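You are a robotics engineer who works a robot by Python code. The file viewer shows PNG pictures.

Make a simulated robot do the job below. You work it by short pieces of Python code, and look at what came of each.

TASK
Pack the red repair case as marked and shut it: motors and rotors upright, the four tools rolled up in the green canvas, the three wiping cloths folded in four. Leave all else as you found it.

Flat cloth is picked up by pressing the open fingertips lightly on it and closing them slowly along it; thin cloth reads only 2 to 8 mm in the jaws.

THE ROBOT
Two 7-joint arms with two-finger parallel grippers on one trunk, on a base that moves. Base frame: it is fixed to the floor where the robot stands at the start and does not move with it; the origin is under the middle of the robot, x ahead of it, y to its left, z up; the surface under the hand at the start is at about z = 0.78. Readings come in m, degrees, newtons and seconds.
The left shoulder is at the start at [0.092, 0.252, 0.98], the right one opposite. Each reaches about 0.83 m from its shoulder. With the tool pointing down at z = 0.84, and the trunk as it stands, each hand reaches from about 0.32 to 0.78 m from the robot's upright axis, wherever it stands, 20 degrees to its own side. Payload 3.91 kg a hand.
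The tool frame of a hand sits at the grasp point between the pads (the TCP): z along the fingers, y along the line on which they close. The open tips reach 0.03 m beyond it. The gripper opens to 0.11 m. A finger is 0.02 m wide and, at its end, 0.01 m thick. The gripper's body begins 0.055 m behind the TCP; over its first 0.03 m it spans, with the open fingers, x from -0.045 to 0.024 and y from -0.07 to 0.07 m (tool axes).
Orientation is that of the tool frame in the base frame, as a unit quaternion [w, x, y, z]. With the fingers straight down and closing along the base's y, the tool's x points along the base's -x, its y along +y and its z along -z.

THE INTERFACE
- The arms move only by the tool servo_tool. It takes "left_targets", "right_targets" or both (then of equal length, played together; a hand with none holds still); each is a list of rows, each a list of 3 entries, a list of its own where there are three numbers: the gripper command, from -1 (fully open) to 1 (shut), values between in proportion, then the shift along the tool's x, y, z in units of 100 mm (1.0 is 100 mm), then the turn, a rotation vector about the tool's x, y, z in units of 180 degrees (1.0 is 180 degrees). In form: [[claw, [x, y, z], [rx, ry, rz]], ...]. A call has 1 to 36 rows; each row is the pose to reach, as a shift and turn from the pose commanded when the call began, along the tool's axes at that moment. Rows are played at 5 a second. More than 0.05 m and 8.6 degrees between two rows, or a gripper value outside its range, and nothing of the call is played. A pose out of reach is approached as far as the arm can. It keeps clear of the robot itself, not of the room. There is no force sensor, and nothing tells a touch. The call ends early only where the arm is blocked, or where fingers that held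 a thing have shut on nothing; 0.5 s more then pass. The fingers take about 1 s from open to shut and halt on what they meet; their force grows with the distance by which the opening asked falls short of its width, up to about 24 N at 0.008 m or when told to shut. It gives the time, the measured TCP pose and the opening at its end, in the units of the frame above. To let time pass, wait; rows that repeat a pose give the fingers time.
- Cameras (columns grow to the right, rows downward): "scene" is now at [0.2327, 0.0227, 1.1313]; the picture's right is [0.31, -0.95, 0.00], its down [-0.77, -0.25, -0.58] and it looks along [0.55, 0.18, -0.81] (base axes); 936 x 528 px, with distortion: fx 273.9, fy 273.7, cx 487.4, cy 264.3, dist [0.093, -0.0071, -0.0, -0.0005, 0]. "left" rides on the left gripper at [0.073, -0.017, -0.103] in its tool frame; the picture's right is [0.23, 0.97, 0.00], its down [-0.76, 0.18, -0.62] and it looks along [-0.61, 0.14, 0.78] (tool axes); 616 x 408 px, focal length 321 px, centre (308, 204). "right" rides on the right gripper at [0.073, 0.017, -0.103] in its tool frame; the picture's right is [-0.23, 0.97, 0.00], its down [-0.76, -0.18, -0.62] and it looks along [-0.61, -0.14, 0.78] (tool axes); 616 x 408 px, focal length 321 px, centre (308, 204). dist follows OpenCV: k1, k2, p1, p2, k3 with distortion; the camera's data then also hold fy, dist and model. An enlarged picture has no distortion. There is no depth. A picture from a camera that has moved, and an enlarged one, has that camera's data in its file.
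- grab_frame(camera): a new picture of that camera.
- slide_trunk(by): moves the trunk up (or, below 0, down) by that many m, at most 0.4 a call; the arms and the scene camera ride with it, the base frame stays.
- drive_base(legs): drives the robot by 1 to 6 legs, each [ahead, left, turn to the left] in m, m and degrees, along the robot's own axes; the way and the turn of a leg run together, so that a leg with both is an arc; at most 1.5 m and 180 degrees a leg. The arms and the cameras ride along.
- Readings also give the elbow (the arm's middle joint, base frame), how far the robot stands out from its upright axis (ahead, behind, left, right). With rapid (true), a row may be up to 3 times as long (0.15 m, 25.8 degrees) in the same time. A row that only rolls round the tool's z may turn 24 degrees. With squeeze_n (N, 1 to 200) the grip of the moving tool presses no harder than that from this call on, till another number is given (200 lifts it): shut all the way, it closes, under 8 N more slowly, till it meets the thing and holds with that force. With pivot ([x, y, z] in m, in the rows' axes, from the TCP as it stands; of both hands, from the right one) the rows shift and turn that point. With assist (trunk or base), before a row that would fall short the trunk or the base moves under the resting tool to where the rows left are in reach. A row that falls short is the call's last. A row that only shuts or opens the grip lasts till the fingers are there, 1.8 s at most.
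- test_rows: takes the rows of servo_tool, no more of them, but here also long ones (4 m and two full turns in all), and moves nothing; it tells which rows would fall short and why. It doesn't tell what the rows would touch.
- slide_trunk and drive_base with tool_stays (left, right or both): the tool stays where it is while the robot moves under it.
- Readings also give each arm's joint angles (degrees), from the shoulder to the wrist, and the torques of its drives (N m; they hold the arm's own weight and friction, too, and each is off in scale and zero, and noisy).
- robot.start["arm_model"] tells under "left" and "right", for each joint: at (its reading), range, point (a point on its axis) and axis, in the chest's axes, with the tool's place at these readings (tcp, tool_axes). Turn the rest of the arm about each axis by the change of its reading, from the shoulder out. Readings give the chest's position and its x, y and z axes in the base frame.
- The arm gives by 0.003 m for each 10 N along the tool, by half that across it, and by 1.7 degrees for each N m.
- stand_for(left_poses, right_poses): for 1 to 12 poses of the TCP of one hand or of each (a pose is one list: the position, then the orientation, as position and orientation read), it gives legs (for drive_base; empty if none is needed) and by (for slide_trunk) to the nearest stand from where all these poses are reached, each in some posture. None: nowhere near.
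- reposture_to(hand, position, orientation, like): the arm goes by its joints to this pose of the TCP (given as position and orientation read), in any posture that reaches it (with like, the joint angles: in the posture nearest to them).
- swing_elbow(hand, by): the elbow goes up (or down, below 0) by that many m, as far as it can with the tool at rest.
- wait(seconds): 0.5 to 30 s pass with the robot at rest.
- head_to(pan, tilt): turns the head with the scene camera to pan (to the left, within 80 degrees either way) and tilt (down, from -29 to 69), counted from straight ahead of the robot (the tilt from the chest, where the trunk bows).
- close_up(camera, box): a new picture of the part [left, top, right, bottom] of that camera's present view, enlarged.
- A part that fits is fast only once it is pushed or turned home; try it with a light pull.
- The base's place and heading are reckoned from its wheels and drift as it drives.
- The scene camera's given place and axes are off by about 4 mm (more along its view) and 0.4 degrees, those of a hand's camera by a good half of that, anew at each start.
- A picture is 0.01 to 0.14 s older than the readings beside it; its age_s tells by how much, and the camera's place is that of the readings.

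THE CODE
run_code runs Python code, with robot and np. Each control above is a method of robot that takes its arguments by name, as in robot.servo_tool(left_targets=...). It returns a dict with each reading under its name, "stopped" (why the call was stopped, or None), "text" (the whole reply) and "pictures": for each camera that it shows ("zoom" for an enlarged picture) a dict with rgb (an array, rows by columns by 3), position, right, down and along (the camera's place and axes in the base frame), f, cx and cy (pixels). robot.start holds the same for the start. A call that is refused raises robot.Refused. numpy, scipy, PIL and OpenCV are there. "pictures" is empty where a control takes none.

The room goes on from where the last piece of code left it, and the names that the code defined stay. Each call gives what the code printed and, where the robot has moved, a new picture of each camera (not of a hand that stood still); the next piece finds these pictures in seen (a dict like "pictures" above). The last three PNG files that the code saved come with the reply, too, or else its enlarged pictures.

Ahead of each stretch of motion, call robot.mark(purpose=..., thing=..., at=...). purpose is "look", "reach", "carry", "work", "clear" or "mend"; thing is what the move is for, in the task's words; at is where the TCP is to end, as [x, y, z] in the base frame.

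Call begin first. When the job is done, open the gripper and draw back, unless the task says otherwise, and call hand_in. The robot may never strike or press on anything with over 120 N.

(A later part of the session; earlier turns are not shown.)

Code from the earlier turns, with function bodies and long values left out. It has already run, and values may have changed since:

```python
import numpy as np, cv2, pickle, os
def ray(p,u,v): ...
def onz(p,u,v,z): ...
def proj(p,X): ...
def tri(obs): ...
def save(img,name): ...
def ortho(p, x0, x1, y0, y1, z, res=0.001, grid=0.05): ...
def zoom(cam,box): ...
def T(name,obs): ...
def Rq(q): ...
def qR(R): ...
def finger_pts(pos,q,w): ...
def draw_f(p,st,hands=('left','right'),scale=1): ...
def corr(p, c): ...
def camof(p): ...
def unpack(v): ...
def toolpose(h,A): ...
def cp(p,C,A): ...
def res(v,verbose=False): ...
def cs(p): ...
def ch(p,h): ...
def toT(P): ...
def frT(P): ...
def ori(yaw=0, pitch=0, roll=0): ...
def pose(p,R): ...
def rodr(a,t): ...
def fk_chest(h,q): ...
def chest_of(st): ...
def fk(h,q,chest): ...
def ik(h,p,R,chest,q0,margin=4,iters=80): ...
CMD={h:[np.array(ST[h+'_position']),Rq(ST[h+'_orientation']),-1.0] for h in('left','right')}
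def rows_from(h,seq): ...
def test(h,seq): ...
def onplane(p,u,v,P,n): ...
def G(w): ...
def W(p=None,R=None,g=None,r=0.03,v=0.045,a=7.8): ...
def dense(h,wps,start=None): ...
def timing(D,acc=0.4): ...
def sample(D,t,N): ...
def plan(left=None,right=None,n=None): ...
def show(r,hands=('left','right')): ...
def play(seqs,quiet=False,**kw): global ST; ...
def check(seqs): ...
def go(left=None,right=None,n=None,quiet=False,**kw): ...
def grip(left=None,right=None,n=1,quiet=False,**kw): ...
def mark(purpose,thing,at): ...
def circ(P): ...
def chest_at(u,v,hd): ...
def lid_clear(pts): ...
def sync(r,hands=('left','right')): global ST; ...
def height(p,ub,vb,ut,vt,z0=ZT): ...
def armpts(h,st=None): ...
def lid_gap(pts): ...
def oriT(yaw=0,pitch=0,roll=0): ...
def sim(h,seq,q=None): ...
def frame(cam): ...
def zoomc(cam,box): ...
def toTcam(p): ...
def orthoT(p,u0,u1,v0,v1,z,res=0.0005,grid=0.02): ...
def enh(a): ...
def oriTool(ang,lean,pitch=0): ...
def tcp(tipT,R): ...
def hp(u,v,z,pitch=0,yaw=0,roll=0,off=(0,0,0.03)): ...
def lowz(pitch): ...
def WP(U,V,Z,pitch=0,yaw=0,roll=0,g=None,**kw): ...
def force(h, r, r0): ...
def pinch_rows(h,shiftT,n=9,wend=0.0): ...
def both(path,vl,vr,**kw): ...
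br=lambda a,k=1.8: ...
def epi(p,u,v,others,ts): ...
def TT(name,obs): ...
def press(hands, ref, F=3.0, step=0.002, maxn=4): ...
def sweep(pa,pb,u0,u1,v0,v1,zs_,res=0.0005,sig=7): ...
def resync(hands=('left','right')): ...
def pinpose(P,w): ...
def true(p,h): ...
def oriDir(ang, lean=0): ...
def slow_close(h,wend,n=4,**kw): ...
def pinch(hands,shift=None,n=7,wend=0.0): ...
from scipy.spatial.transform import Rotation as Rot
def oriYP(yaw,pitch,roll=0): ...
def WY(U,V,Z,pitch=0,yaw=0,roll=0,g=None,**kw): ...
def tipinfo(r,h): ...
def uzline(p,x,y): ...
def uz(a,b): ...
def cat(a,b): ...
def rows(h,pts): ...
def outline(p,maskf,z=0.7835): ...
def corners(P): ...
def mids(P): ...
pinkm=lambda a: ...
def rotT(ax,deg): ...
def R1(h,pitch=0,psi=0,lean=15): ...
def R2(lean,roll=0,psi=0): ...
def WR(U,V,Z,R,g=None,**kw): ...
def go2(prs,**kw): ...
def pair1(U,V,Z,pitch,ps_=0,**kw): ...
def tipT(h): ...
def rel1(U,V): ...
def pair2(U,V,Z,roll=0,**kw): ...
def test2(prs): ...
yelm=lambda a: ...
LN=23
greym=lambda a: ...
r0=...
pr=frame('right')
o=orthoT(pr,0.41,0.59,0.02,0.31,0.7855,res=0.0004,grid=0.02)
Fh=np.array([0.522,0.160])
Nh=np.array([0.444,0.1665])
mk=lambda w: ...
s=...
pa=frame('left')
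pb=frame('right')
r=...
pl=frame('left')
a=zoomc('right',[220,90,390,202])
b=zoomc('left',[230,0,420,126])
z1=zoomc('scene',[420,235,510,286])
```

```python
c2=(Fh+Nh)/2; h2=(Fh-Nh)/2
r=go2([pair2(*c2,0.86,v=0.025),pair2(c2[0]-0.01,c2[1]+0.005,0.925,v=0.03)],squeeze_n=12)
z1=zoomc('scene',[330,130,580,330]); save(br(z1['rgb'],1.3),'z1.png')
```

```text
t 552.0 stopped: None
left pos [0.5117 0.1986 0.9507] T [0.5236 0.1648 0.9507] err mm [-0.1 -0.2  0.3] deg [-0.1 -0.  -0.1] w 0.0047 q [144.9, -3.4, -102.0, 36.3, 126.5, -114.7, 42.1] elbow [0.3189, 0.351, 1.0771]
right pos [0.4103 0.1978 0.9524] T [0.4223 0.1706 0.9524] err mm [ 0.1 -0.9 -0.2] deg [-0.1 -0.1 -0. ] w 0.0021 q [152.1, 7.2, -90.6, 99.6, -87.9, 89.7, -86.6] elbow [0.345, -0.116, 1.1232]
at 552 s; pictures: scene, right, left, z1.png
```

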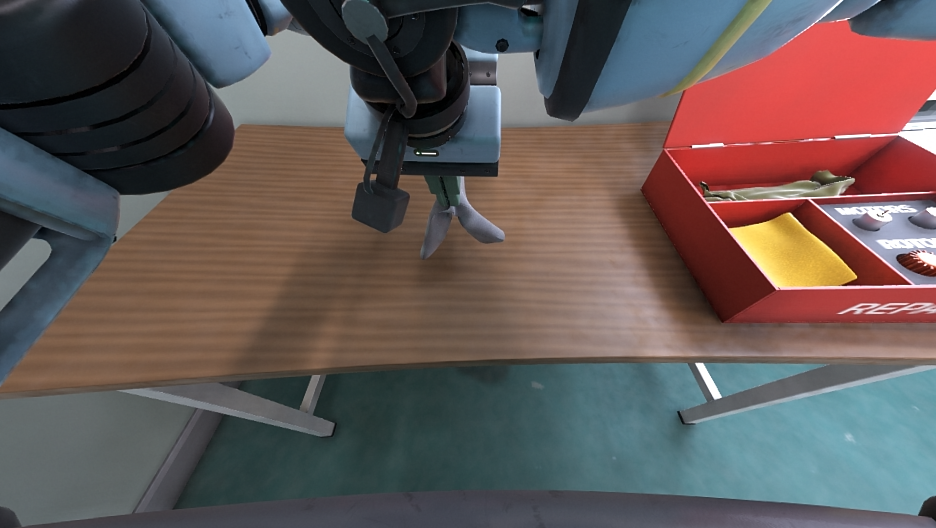

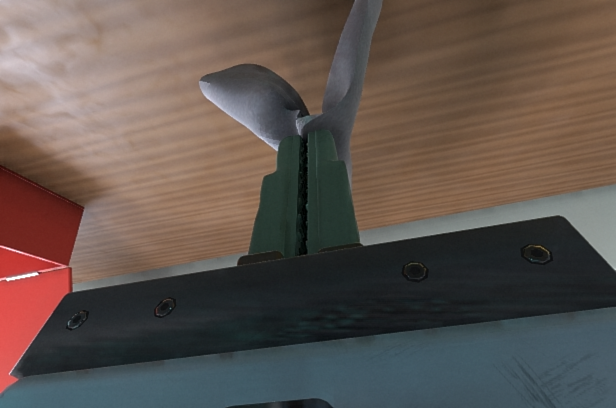

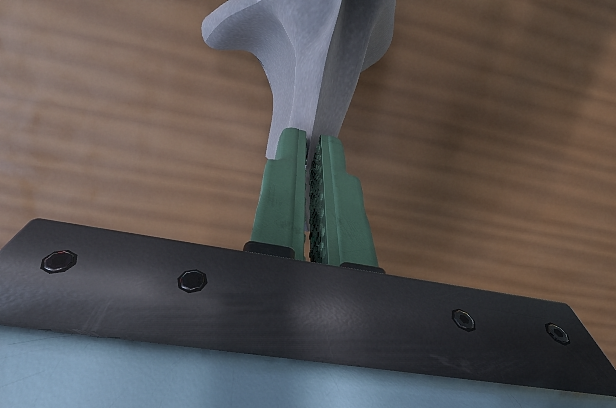

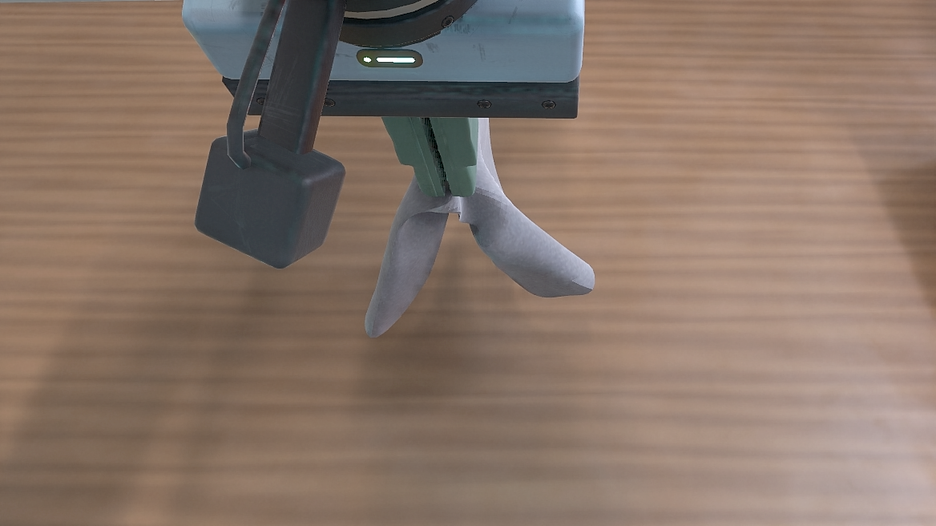

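```python
a=zoomc('right',[180,10,420,169]); b=zoomc('left',[180,0,420,159]); save(br(cat(a['rgb'],b['rgb']),1.6),'a.png')
z1=zoomc('scene',[405,185,525,270]); save(br(z1['rgb'],1.5),'z1.png')
pr=frame('right'); ps=frame('scene'); pl=frame('left')
TT('flare',[(ps,504,236),(true(pr,'right'),201,84)]); TT('flare2',[(ps,504,236),(true(pl,'left'),204,30)])
```

```text
flare [0.4511 0.1002 0.8401] [0.0034 0.0034]
flare2 [0.4592 0.0984 0.8363] [0.0002 0.0002]
at 553 s; pictures: a.png, z1.png
```

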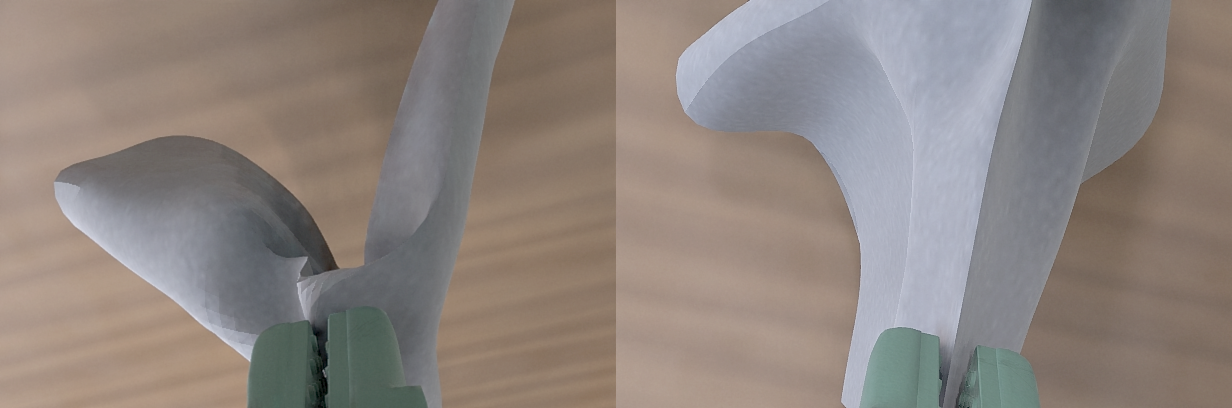

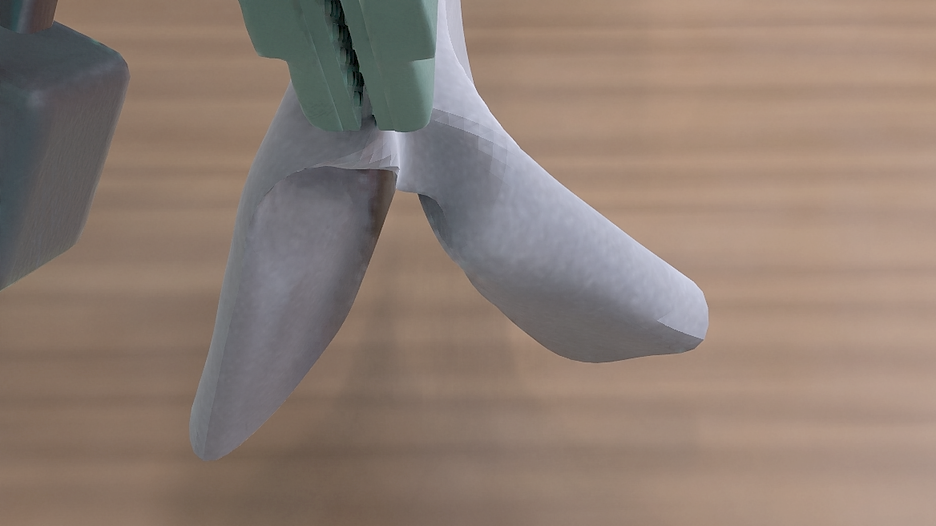

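```python
mark('carry','grey wiping cloth',frT([0.445,-0.23,0.86]))
r=go2([pair2(0.435,0.155,1.005,v=0.035)])
r=robot.drive_base(legs=[[0.005,-0.48,0]]); sync(r); b=toT([*r['robot x, y, heading'][:2],0]); print(r['stopped'],r['t'],b)
print(tipinfo(r,'left'),tipinfo(r,'right'))
z1=zoomc('scene',[330,130,690,340]); o=orthoT(z1,0.31,0.66,-0.60,-0.16,0.8695,res=0.0005); save(br(np.array(o),1.3),'o.png')
```

```text
right hand would fall short: row 4, 5 (row 4: the arm would meet the robot's body; short by 0.009 m and 0.0 degrees; the last pose is in reach with the trunk moved by 0.05 m; with assist the robot looks for a place from which the rows are in reach)
Traceback (most recent call last):
  File "code215", line 2, in <module>
    r=go2([pair2(0.435,0.155,1.005,v=0.035)])
  File "code173", line 5, in go2
    def go2(prs,**kw): return go([p[0] for p in prs],[p[1] for p in prs],**kw)
                              ~~^^^^^^^^^^^^^^^^^^^^^^^^^^^^^^^^^^^^^^^^^^^^^^
  File "code13", line 71, in go
    if 'fall short' in t: print(t); raise RuntimeError('not in reach')
                                    ^^^^^^^^^^^^^^^^^^^^^^^^^^^^^^^^^^
RuntimeError: not in reach
at 553 s; pictures: scene
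```

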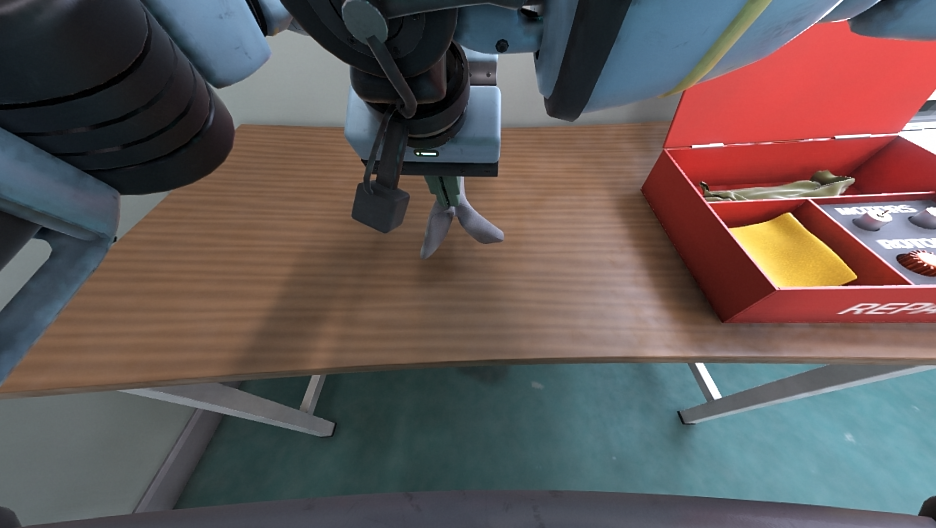

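```python
r=go2([pair2(0.452,0.165,1.005,v=0.035)])
r=robot.drive_base(legs=[[0.0,-0.48,0]]); sync(r); b=toT([*r['robot x, y, heading'][:2],0]); print(r['stopped'],r['t'],b)
print(tipinfo(r,'left'),tipinfo(r,'right'))
z1=zoomc('scene',[330,130,690,340]); o=orthoT(z1,0.31,0.66,-0.60,-0.16,0.8695,res=0.0005); save(br(np.array(o),1.3),'o.png')
```

```text
left hand would fall short: row 4 (row 4: joint 5, 6 at its end (1 is at the shoulder); short by 0.003 m and 0.0 degrees; another posture of the arm reaches the last pose; with assist the robot looks for a place from which the rows are in reach)
Traceback (most recent call last):
  File "code216", line 1, in <module>
    r=go2([pair2(0.452,0.165,1.005,v=0.035)])
  File "code173", line 5, in go2
    def go2(prs,**kw): return go([p[0] for p in prs],[p[1] for p in prs],**kw)
                              ~~^^^^^^^^^^^^^^^^^^^^^^^^^^^^^^^^^^^^^^^^^^^^^^
  File "code13", line 71, in go
    if 'fall short' in t: print(t); raise RuntimeError('not in reach')
                                    ^^^^^^^^^^^^^^^^^^^^^^^^^^^^^^^^^^
RuntimeError: not in reach
at 553 s; pictures: scene
```

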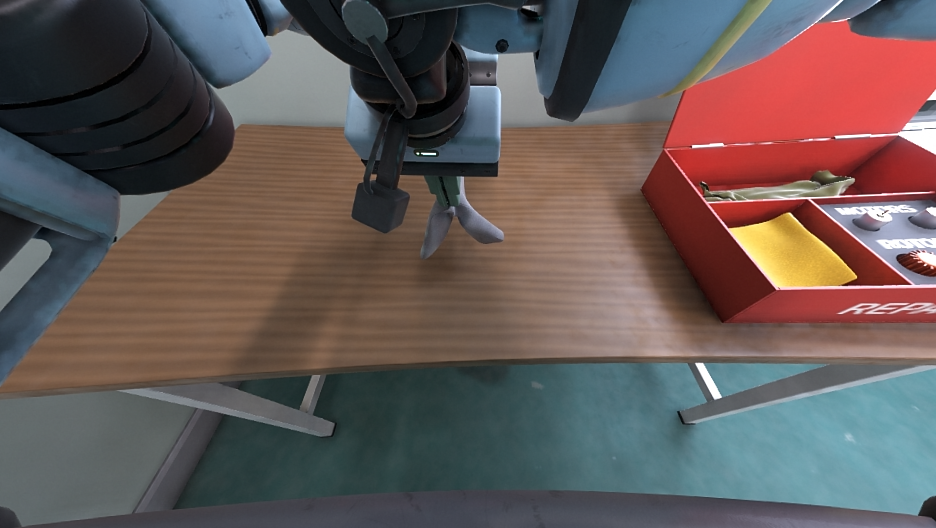

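```python
for U,Vv,Z in [(0.445,0.165,0.997),(0.447,0.185,0.997),(0.447,0.185,0.992)]:
    t=test2([pair2(U,Vv,Z,v=0.035)]); print(U,Vv,Z,t[:120])
    if 'fall short' not in t: break
r=go2([pair2(U,Vv,Z,v=0.035)])
r=robot.drive_base(legs=[[0.0,-0.48,0]]); sync(r); b=toT([*r['robot x, y, heading'][:2],0]); print(r['stopped'],r['t'],b)
print(tipinfo(r,'left'),tipinfo(r,'right'))
z1=zoomc('scene',[330,130,690,340]); o=orthoT(z1,0.31,0.66,-0.60,-0.16,0.8695,res=0.0005); save(br(np.array(o),1.3),'o.png')
```

```text
0.445 0.165 0.997 every row is in reach
t 555.0 stopped: None
left pos [0.4843 0.1934 1.0222] T [0.4959 0.1614 1.0222] err mm [ 0.2 -0.3 -0.2] deg [ 0.1  0.1 -0. ] w 0.0047 q [157.6, -4.5, -117.5, 38.6, 146.5, -115.4, 41.3] elbow [0.2942, 0.3449, 1.1378]
right pos [0.3823 0.1934 1.0245] T [0.3941 0.1681 1.0245] err mm [-0.2 -0.2 -0.1] deg [ 0.1 -0.2  0. ] w 0.0021 q [154.5, 6.6, -80.2, 97.5, -84.1, 100.1, -87.3] elbow [0.3359, -0.113, 1.141]
None 560.7 [-0.0515 -0.3622  0.    ]
(0.495 -0.317 0.995) p -23 y   0 w0.0047 (0.418 -0.311 0.997) p  23 y   0 w0.0021
at 561 s; pictures: scene, right, left, o.png
```

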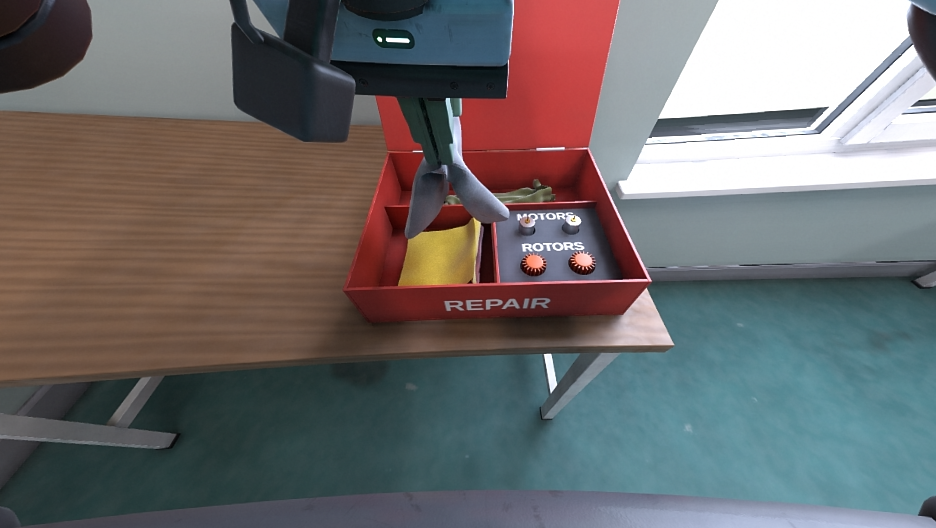

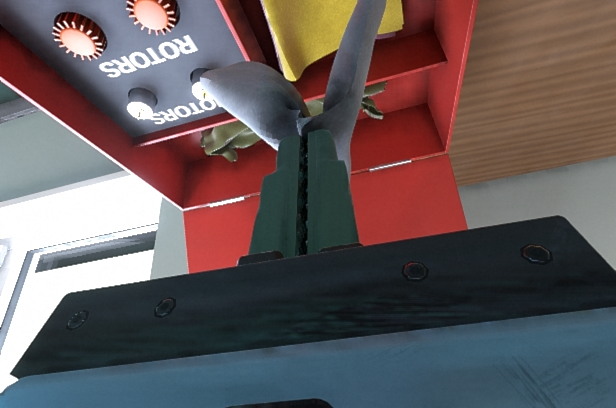

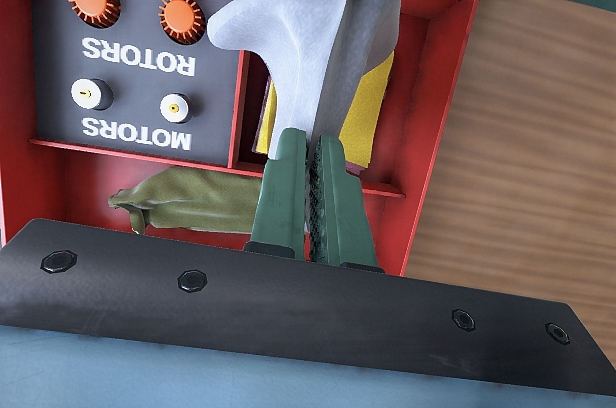

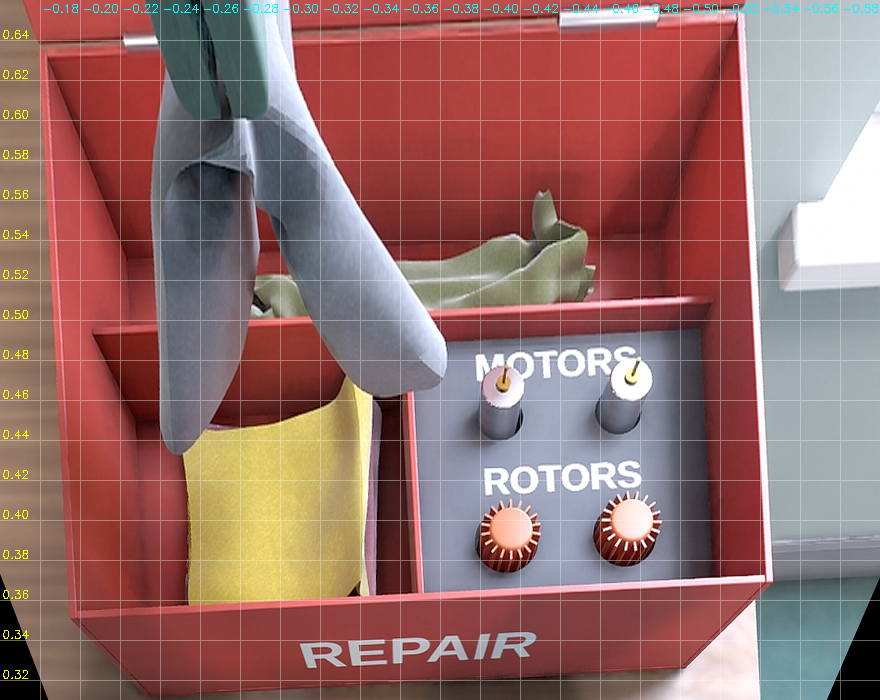

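```python
resync(); cl,cr=tipT('left'),tipT('right'); h20=(cl-cr)[:2]/2
def pair2(U,V,Z,roll=0,ps_=3,**kw):
    d=Rot.from_euler('z',ps_,degrees=True).apply([*h20,0])[:2]
    return WR(U+d[0],V+d[1],Z-0.0022,R2(-LN,roll,ps_),**kw),WR(U-d[0],V-d[1],Z,R2(LN,roll,ps_),**kw)
prs=[pair2(0.45,-0.333,0.96,v=0.02),pair2(0.45,-0.333,0.925,v=0.015,r=0.01),pair2(0.448,-0.303,0.90,v=0.015),pair2(0.446,-0.262,0.868,v=0.015),pair2(0.444,-0.228,0.835,v=0.015)]
print(test2(prs+[pair2(0.444,-0.222,0.834),pair2(0.444,-0.222,0.88)]))
r=go2(prs)
z1=zoomc('scene',[335,170,555,330]); save(br(z1['rgb'],1.2),'z1.png')
```

```text
every row is in reach
t 565.0 stopped: None
left pos [ 0.5089 -0.1967  0.8605] T [ 0.495  -0.2295  0.8605] err mm [ 0.3 -1.   0.1] deg [-0.1  0.1 -0.2] w 0.0047 q [147.3, 18.2, -115.4, 73.1, 131.9, -94.1, 48.5] elbow [0.342, -0.0009, 1.0819]
right pos [ 0.4068 -0.2012  0.8623] T [ 0.3928 -0.2273  0.8623] err mm [-0.5  0.2 -0.3] deg [-0.1  0.2 -0.2] w 0.0021 q [138.3, -6.8, -90.0, 96.1, -101.1, 92.0, -78.5] elbow [0.4001, -0.511, 1.0449]
at 565 s; pictures: scene, right, left, z1.png
```

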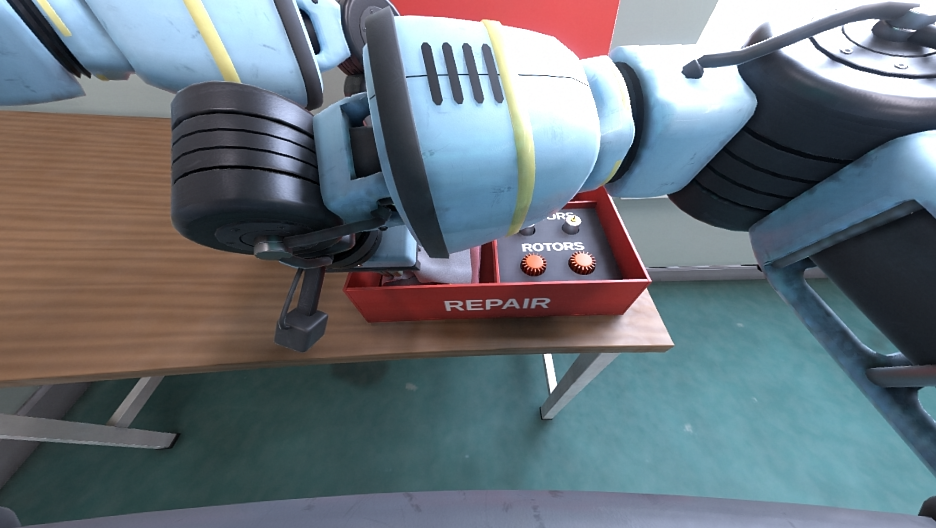

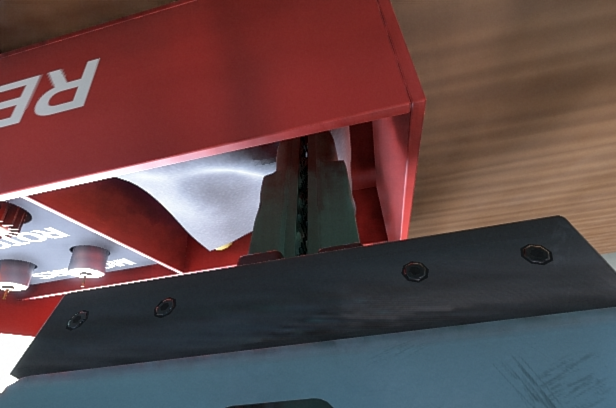

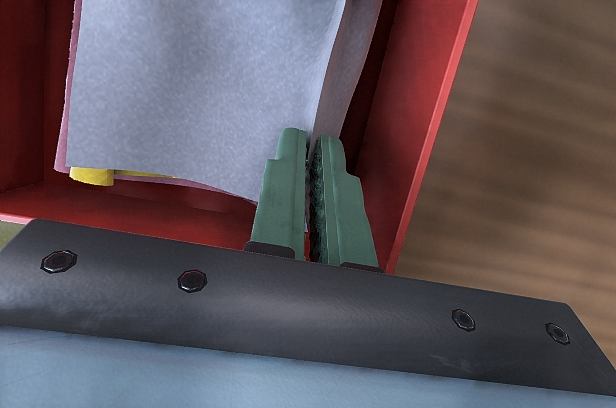

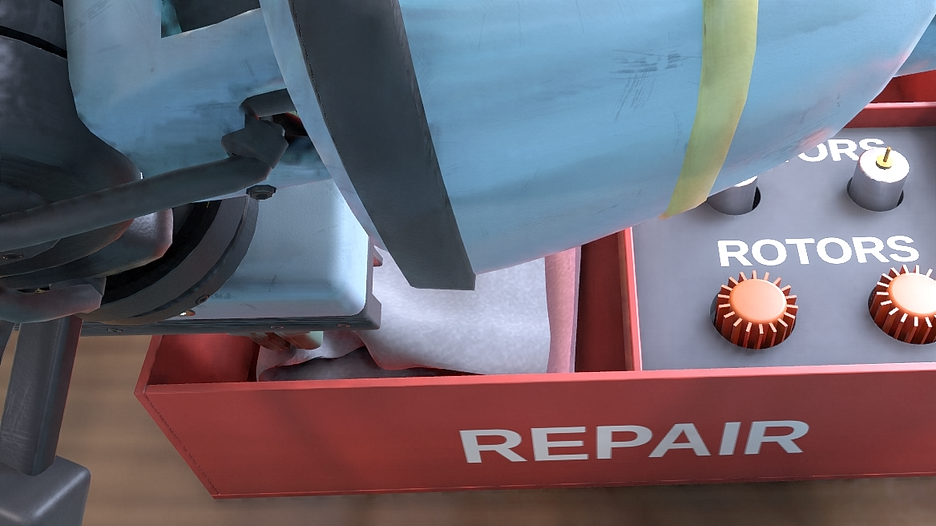

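```python
mark('clear','grey wiping cloth',frT([0.445,-0.27,0.97]))
a=pair2(0.444,-0.223,0.832,g=G(0.016),v=0.004,r=0.001); b=pair2(0.444,-0.223,0.875,v=0.03); c=pair2(0.444,-0.225,0.90)
Lw=[a[0],b[0],c[0],WR(0.50,-0.15,0.95,rotT('z',-45)*R2(-5))]
Rw=[a[1],b[1],c[1],WR(0.43,-0.39,0.95,rotT('z',-45)*R2(10))]
r=go(Lw,Rw,squeeze_n=200)
z1=zoomc('scene',[335,185,555,309]); save(br(z1['rgb'],1.2),'z1.png')
save(br(zoomc('left',[0,0,330,220])['rgb'],1.3),'z2.png')
```

```text
t 568.2 stopped: None
left pos [ 0.5103 -0.1204  0.9801] T [ 0.5014 -0.1534  0.9801] err mm [-0.4 -1.6  0.2] deg [ 0.1 -0.2 -0. ] w 0.0158 q [159.1, 31.1, -106.8, 83.7, 117.1, -99.0, 3.0] elbow [0.2851, 0.063, 1.134]
right pos [ 0.4503 -0.3584  0.9798] T [ 0.426  -0.387   0.9798] err mm [-0.3 -0.7  0.3] deg [0.1 0.1 0. ] w 0.016 q [148.1, 14.8, -83.0, 96.1, -75.6, 106.0, -50.9] elbow [0.396, -0.638, 1.1039]
at 568 s; pictures: scene, right, left, z1.png, z2.png
```

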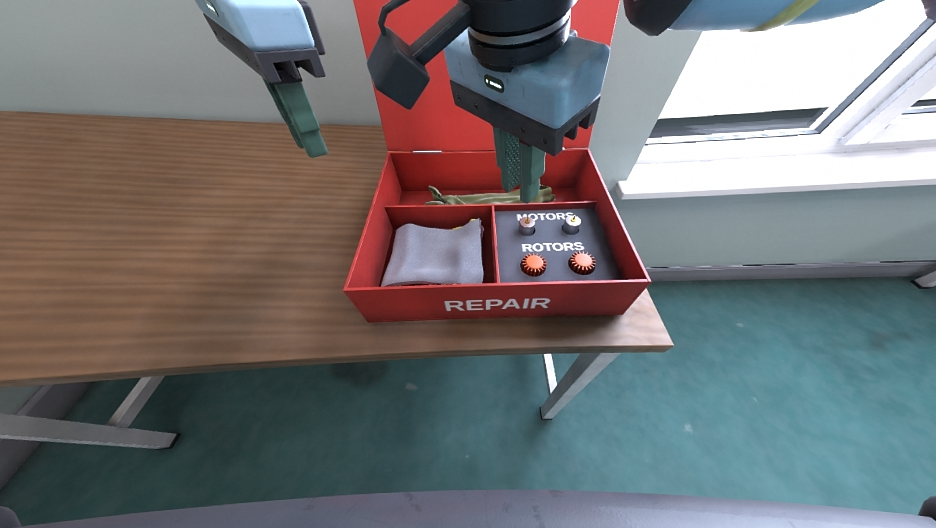

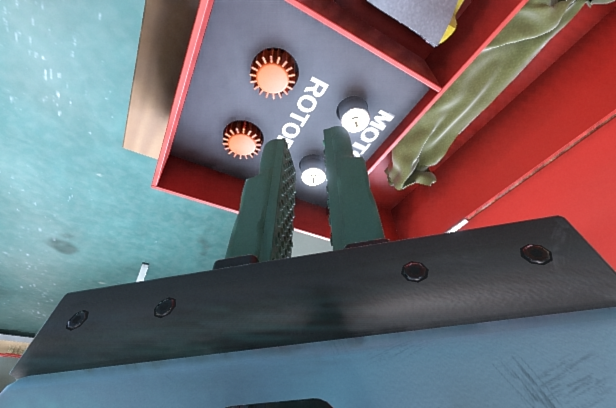

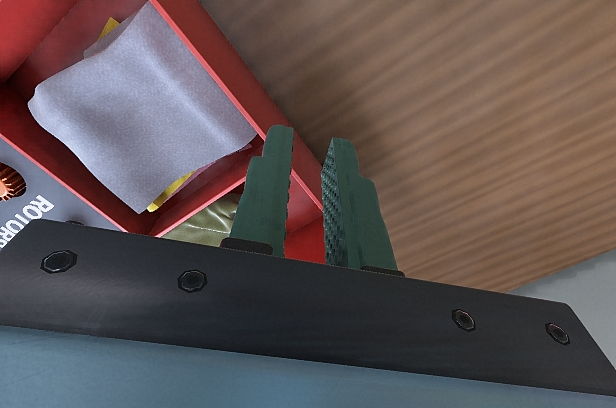

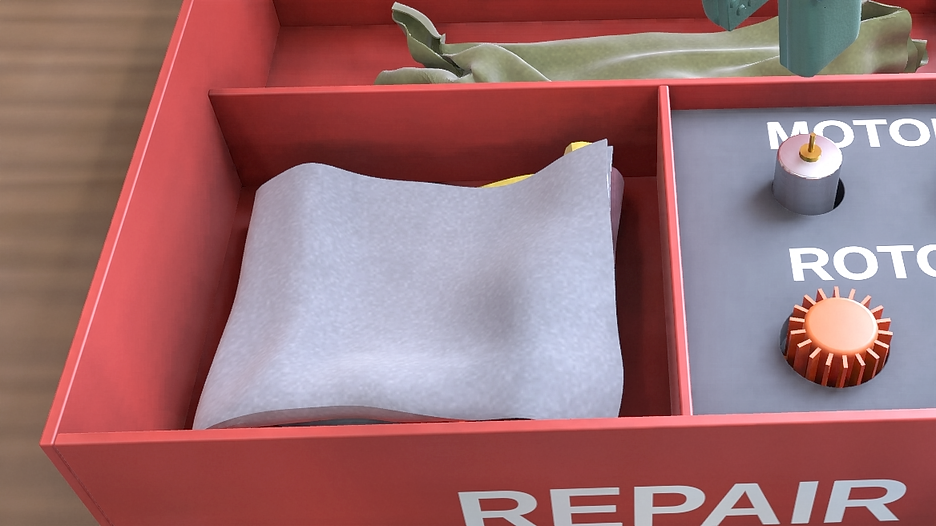

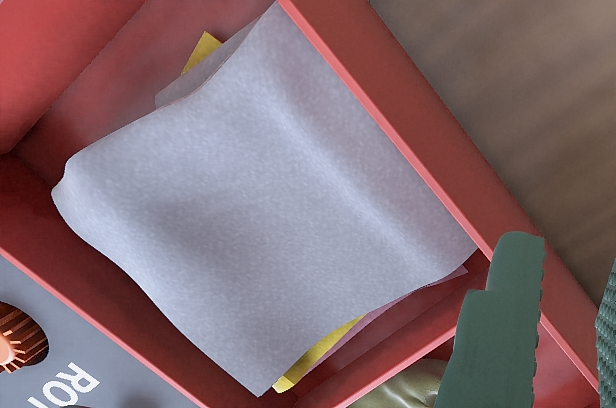

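```python
ps=frame('scene'); pl=frame('left'); pr=frame('right')
save(ps['rgb'],'s.png'); save(br(pl['rgb'],0.7),'l.png'); save(br(pr['rgb'],0.7),'r.png')
import inspect
```

```text
at 568 s; pictures: s.png, l.png, r.png
```

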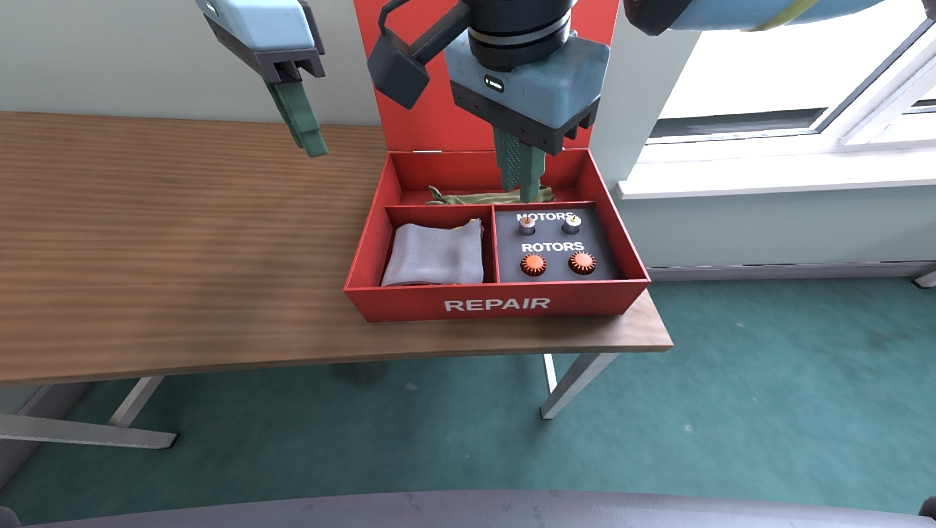

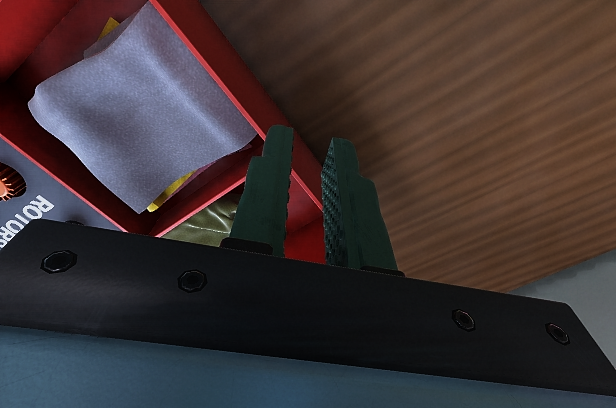

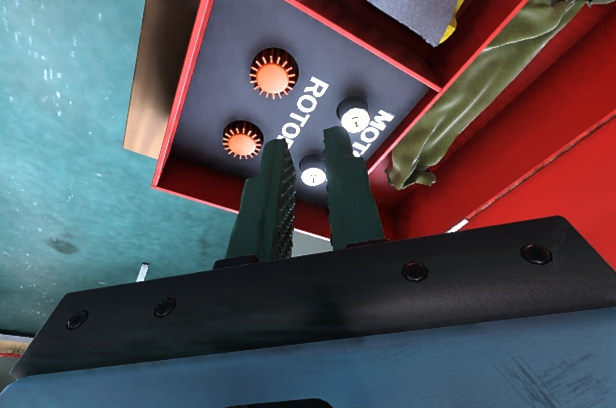

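```python
z1=zoomc('scene',[360,195,520,300])
z2=zoomc('left',[10,0,290,230])
save(br(z1['rgb'],0.75),'z1.png'); save(br(z2['rgb'],0.7),'z2.png')
o1=orthoT(ps,0.33,0.56,-0.40,-0.16,0.82)
o2=orthoT(pl,0.33,0.56,-0.40,-0.16,0.82)
save(br(cat(o1,o2),0.7),'o.png')
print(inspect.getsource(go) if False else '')
```

```text
at 568 s; pictures: z1.png, z2.png, o.png
```

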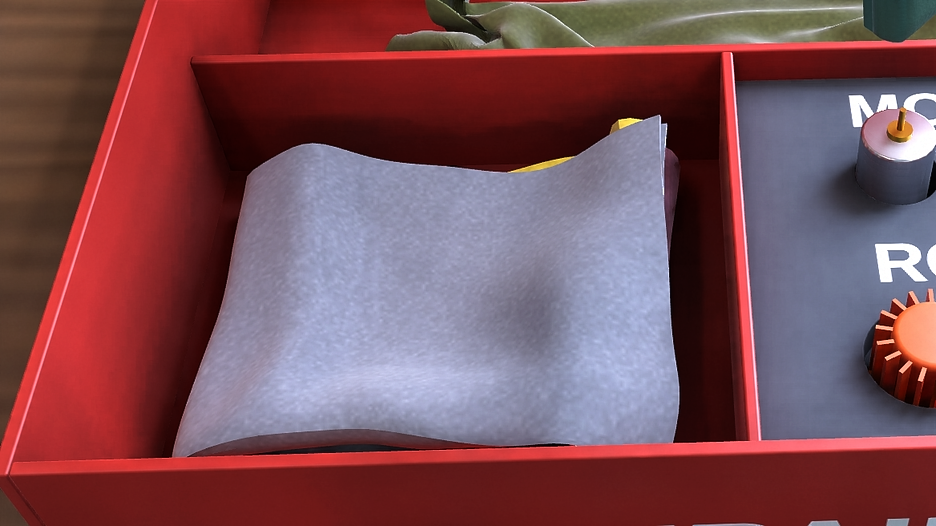

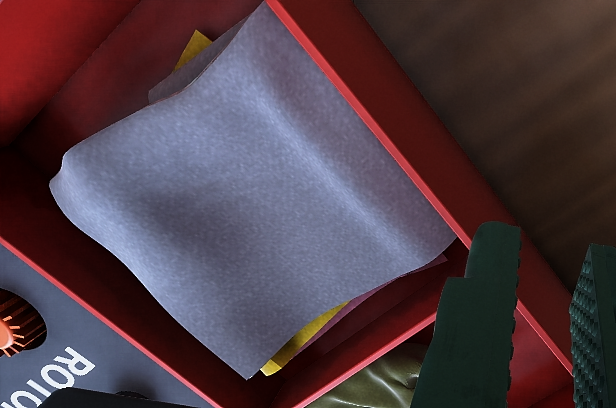

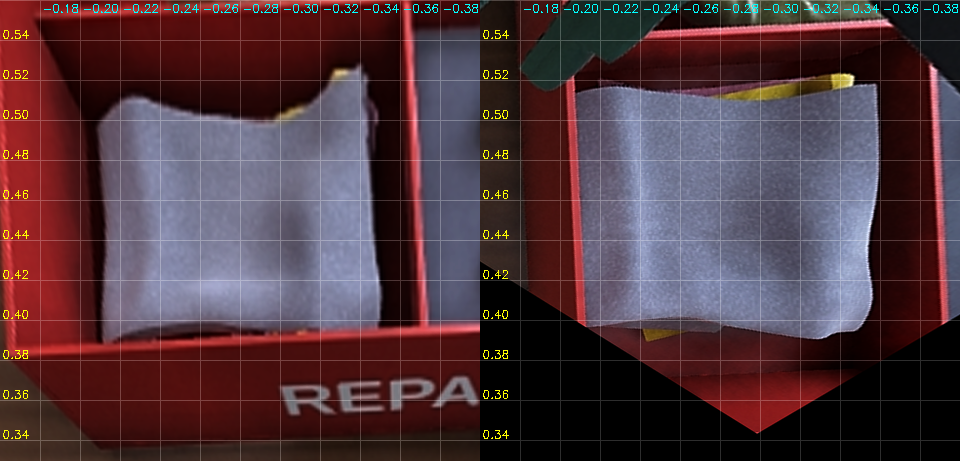

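```python
za=zoomc('right',[350,0,490,80])
zb=zoomc('left',[50,0,150,70])
zc=zoomc('scene',[378,268,492,296])
save(br(za['rgb'],0.6),'z1.png'); save(br(zb['rgb'],0.55),'z2.png'); save(br(zc['rgb'],0.55),'z3.png')
```

```text
at 568 s; pictures: z1.png, z2.png, z3.png
```

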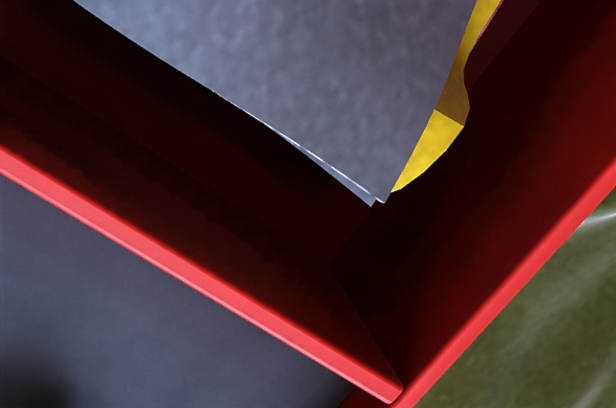

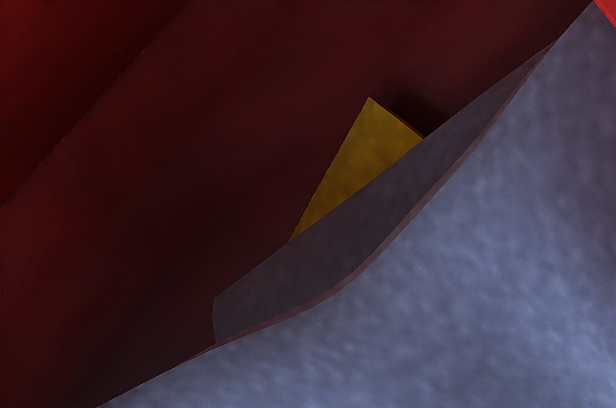

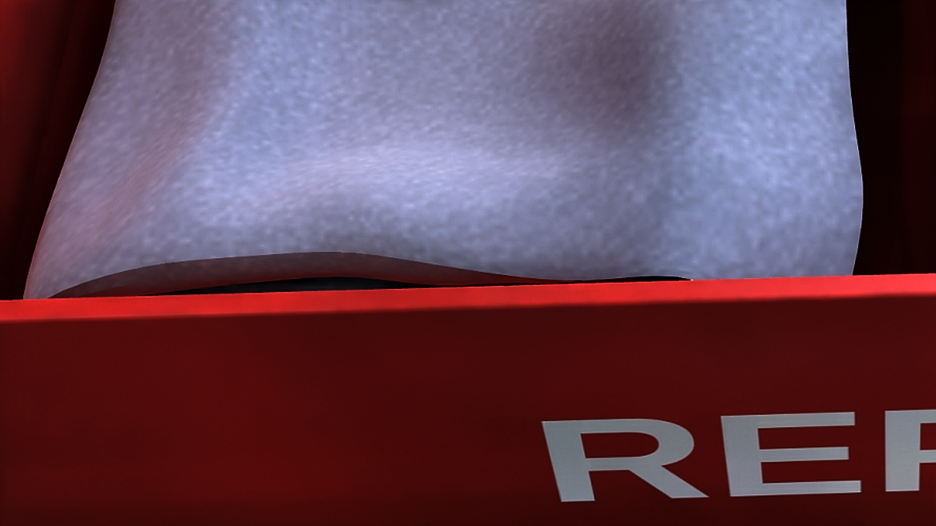

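```python
import os,glob,time
names=list(globals().keys())
print(names[-150:])
print(os.getcwd())
fs=sorted(glob.glob('*.png'),key=os.path.getmtime)
print([(f,int(time.time()-os.path.getmtime(f))) for f in fs[-40:]])
```

```text
['zoomc', 'toTcam', 'orthoT', 'Rp', 'ys', 'Rg', 'tipg', 'pg', 'enh', 'zw', 'Lp', 'oriTool', 'tcp', 'Rg2', 'pg2', 'pg3', 'Rg3', 'hp', 'lowz', 'WP', 'w0', 'vr', 'vl', 'sep', 'ul', 'ur', 'force', 'r0', 'h', 'pinch_rows', 'DZ', 'DU', 'both', 'vl2', 'vr2', 'pl_', 'pr_', 'zl', 'zr', 'br', 'epi', 'TT', 'R_', 'press', 'sweep', 'zs_', 'sc', 'vs', 'outs', 'va', 'vb', 'm', 'prof', 'us', 'p0', 'R0_', 'g0', 'resync', 'tipT', 'Rr', 'yv', 'zv', 'pinpose', 'P', 'OFF', 'true', 'tp', 'ho', 'seq', 't', 'tl', 'tr', 'g1', 'g2', 'g3', 'oriDir', 'slow_close', 'g4', 'wps', 'Ry', 'py', 'pinch', 'inspect', 'f', 'px', 'pt', 'b0', 'oriYP', 'WY', 'path', 'tipinfo', 'r_', 'uzline', 'uz', 'nm', 'sL', 'sR', 'lL', 'rR', 'cat', 'tr_', 'last', 'Lw', 'Rw', 'dv', 'rows', 'i', 'outline', 'corners', 'mids', 'pinkm', 'M', 'rotT', 'WR', 'psi', 'B', 'c0', 'hv', 'pair1', 'go2', 'cl', 'V', 'rel1', 'L2', 'R2_', 'Fh', 'Nh', 'LN', 'pl2', 'c2', 'h2', 'pair2', 'du', 'prs', 'test2', 'U0', 'yelm', 'ang', 'bu', 'bv', 'greym', 'ok', 'mk', 'U', 'Vv', 'Z', 'h20', 'o1', 'o2', 'glob']
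/workdir/runs/start0
[('c.png', 2857), ('b.png', 1956), ('or.png', 1746), ('ol.png', 1746), ('os.png', 1641), ('z.png', 940), ('a.png', 198), ('s.png', 47), ('l.png', 47), ('r.png', 47), ('o.png', 37), ('z1.png', 18), ('z2.png', 18), ('z3.png', 18)]
at 568 s; pictures: none, as the robot has not moved
```

```python
for n_ in ['Fh','Nh','LN','U0','ang','bu','bv','U','Vv','Z','V','du','c0','c2','cl','L2','hv','psi','B','M']:
    v_=globals().get(n_)
    try:
        s_=repr(np.round(v_,4)) if not callable(v_) else repr(v_)
    except Exception: s_=repr(v_)
    print(n_, s_[:300])
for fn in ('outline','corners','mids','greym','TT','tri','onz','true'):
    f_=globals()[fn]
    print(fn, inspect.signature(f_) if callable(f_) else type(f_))
from PIL import Image
print(Image.open('a.png').size, Image.open('z.png').size)
```

```text
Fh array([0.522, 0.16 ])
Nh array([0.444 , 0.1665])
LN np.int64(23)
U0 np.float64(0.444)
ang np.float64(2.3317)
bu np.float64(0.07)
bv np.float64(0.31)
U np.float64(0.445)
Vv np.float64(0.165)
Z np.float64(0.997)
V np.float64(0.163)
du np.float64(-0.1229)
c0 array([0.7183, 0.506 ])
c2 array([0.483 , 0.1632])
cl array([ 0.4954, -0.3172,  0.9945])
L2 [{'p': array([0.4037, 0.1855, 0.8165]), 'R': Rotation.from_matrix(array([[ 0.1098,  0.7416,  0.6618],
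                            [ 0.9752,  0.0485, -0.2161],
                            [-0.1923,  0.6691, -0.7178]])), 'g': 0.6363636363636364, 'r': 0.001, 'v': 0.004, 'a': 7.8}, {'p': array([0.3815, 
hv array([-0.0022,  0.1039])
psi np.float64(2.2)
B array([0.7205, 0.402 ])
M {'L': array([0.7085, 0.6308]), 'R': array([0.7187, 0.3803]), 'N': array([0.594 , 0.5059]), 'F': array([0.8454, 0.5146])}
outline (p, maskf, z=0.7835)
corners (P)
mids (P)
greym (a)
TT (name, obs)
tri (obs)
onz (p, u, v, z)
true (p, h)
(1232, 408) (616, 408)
at 568 s; pictures: none, as the robot has not moved
```

View /workdir/runs/start0/a.png

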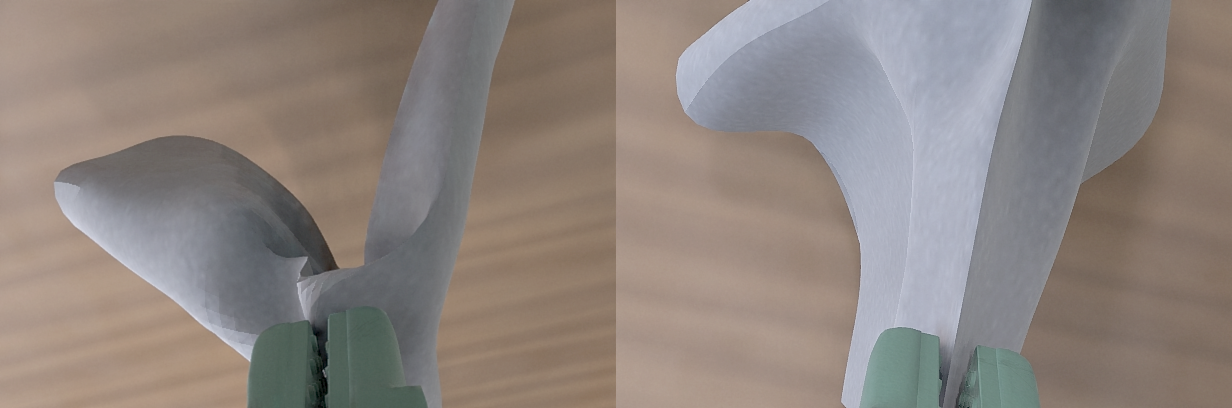

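```python
Lc=true(pl,'left'); Rc=true(pr,'right')
def tt(name,obs):
    try: TT(name,obs)
    except Exception as e: print(name,'err',e)
z2t=true(z2,'left'); zat=true(za,'right'); zbt=true(zb,'left')
tt('top far-right corner',[(z1,660,116),(z2t,247,379),(zat,384,203)])
tt('top near-right',[(z1,678,400),(z2t,50,185)])
for z in (0.79,0.80,0.81,0.82):
    print(z,'bottom near corner',np.round(toT(onz(zbt,215,297,z)),4),'yellow corner',np.round(toT(onz(zbt,369,97,z)),4),'ridge near',np.round(toT(onz(z1,174,455,z)),4),'ridge far',np.round(toT(onz(z1,248,175,z)),4), 'pink far-left', np.round(toT(onz(z2t,446,258,z)),4))
print(toT(pl['position']),toT(ps['position']),toT(pr['position']))
zd=zoomc('left',[100,110,230,230])
save(br(zd['rgb'],0.5),'z1.png')
ze=zoomc('scene',[455,208,500,250])
save(br(ze['rgb'],0.55),'z2.png')
```

```text
top far-right corner [ 0.5151 -0.3414  0.8304] [0.0005 0.0022 0.0022]
top near-right [ 0.401  -0.3466  0.824 ] [0.0063 0.0063]
0.79 bottom near corner [ 0.3891 -0.2902  0.79  ] yellow corner [ 0.3841 -0.2518  0.79  ] ridge near [ 0.408  -0.1984  0.79  ] ridge far [ 0.5254 -0.1952  0.79  ] pink far-left [ 0.5297 -0.2247  0.79  ]
0.8 bottom near corner [ 0.3911 -0.2842  0.8   ] yellow corner [ 0.3862 -0.2471  0.8   ] ridge near [ 0.4016 -0.2031  0.8   ] ridge far [ 0.5156 -0.2     0.8   ] pink far-left [ 0.5269 -0.221   0.8   ]
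0.81 bottom near corner [ 0.3931 -0.2783  0.81  ] yellow corner [ 0.3884 -0.2425  0.81  ] ridge near [ 0.3952 -0.2077  0.81  ] ridge far [ 0.5058 -0.2047  0.81  ] pink far-left [ 0.5242 -0.2173  0.81  ]
0.82 bottom near corner [ 0.3951 -0.2724  0.82  ] yellow corner [ 0.3905 -0.2379  0.82  ] ridge near [ 0.3888 -0.2123  0.82  ] ridge far [ 0.4961 -0.2094  0.82  ] pink far-left [ 0.5214 -0.2136  0.82  ]
[ 0.4468 -0.1207  1.084 ] [ 0.1843 -0.3603  1.139 ] [ 0.3751 -0.3122  1.0682]
at 568 s; pictures: z1.png, z2.png
```

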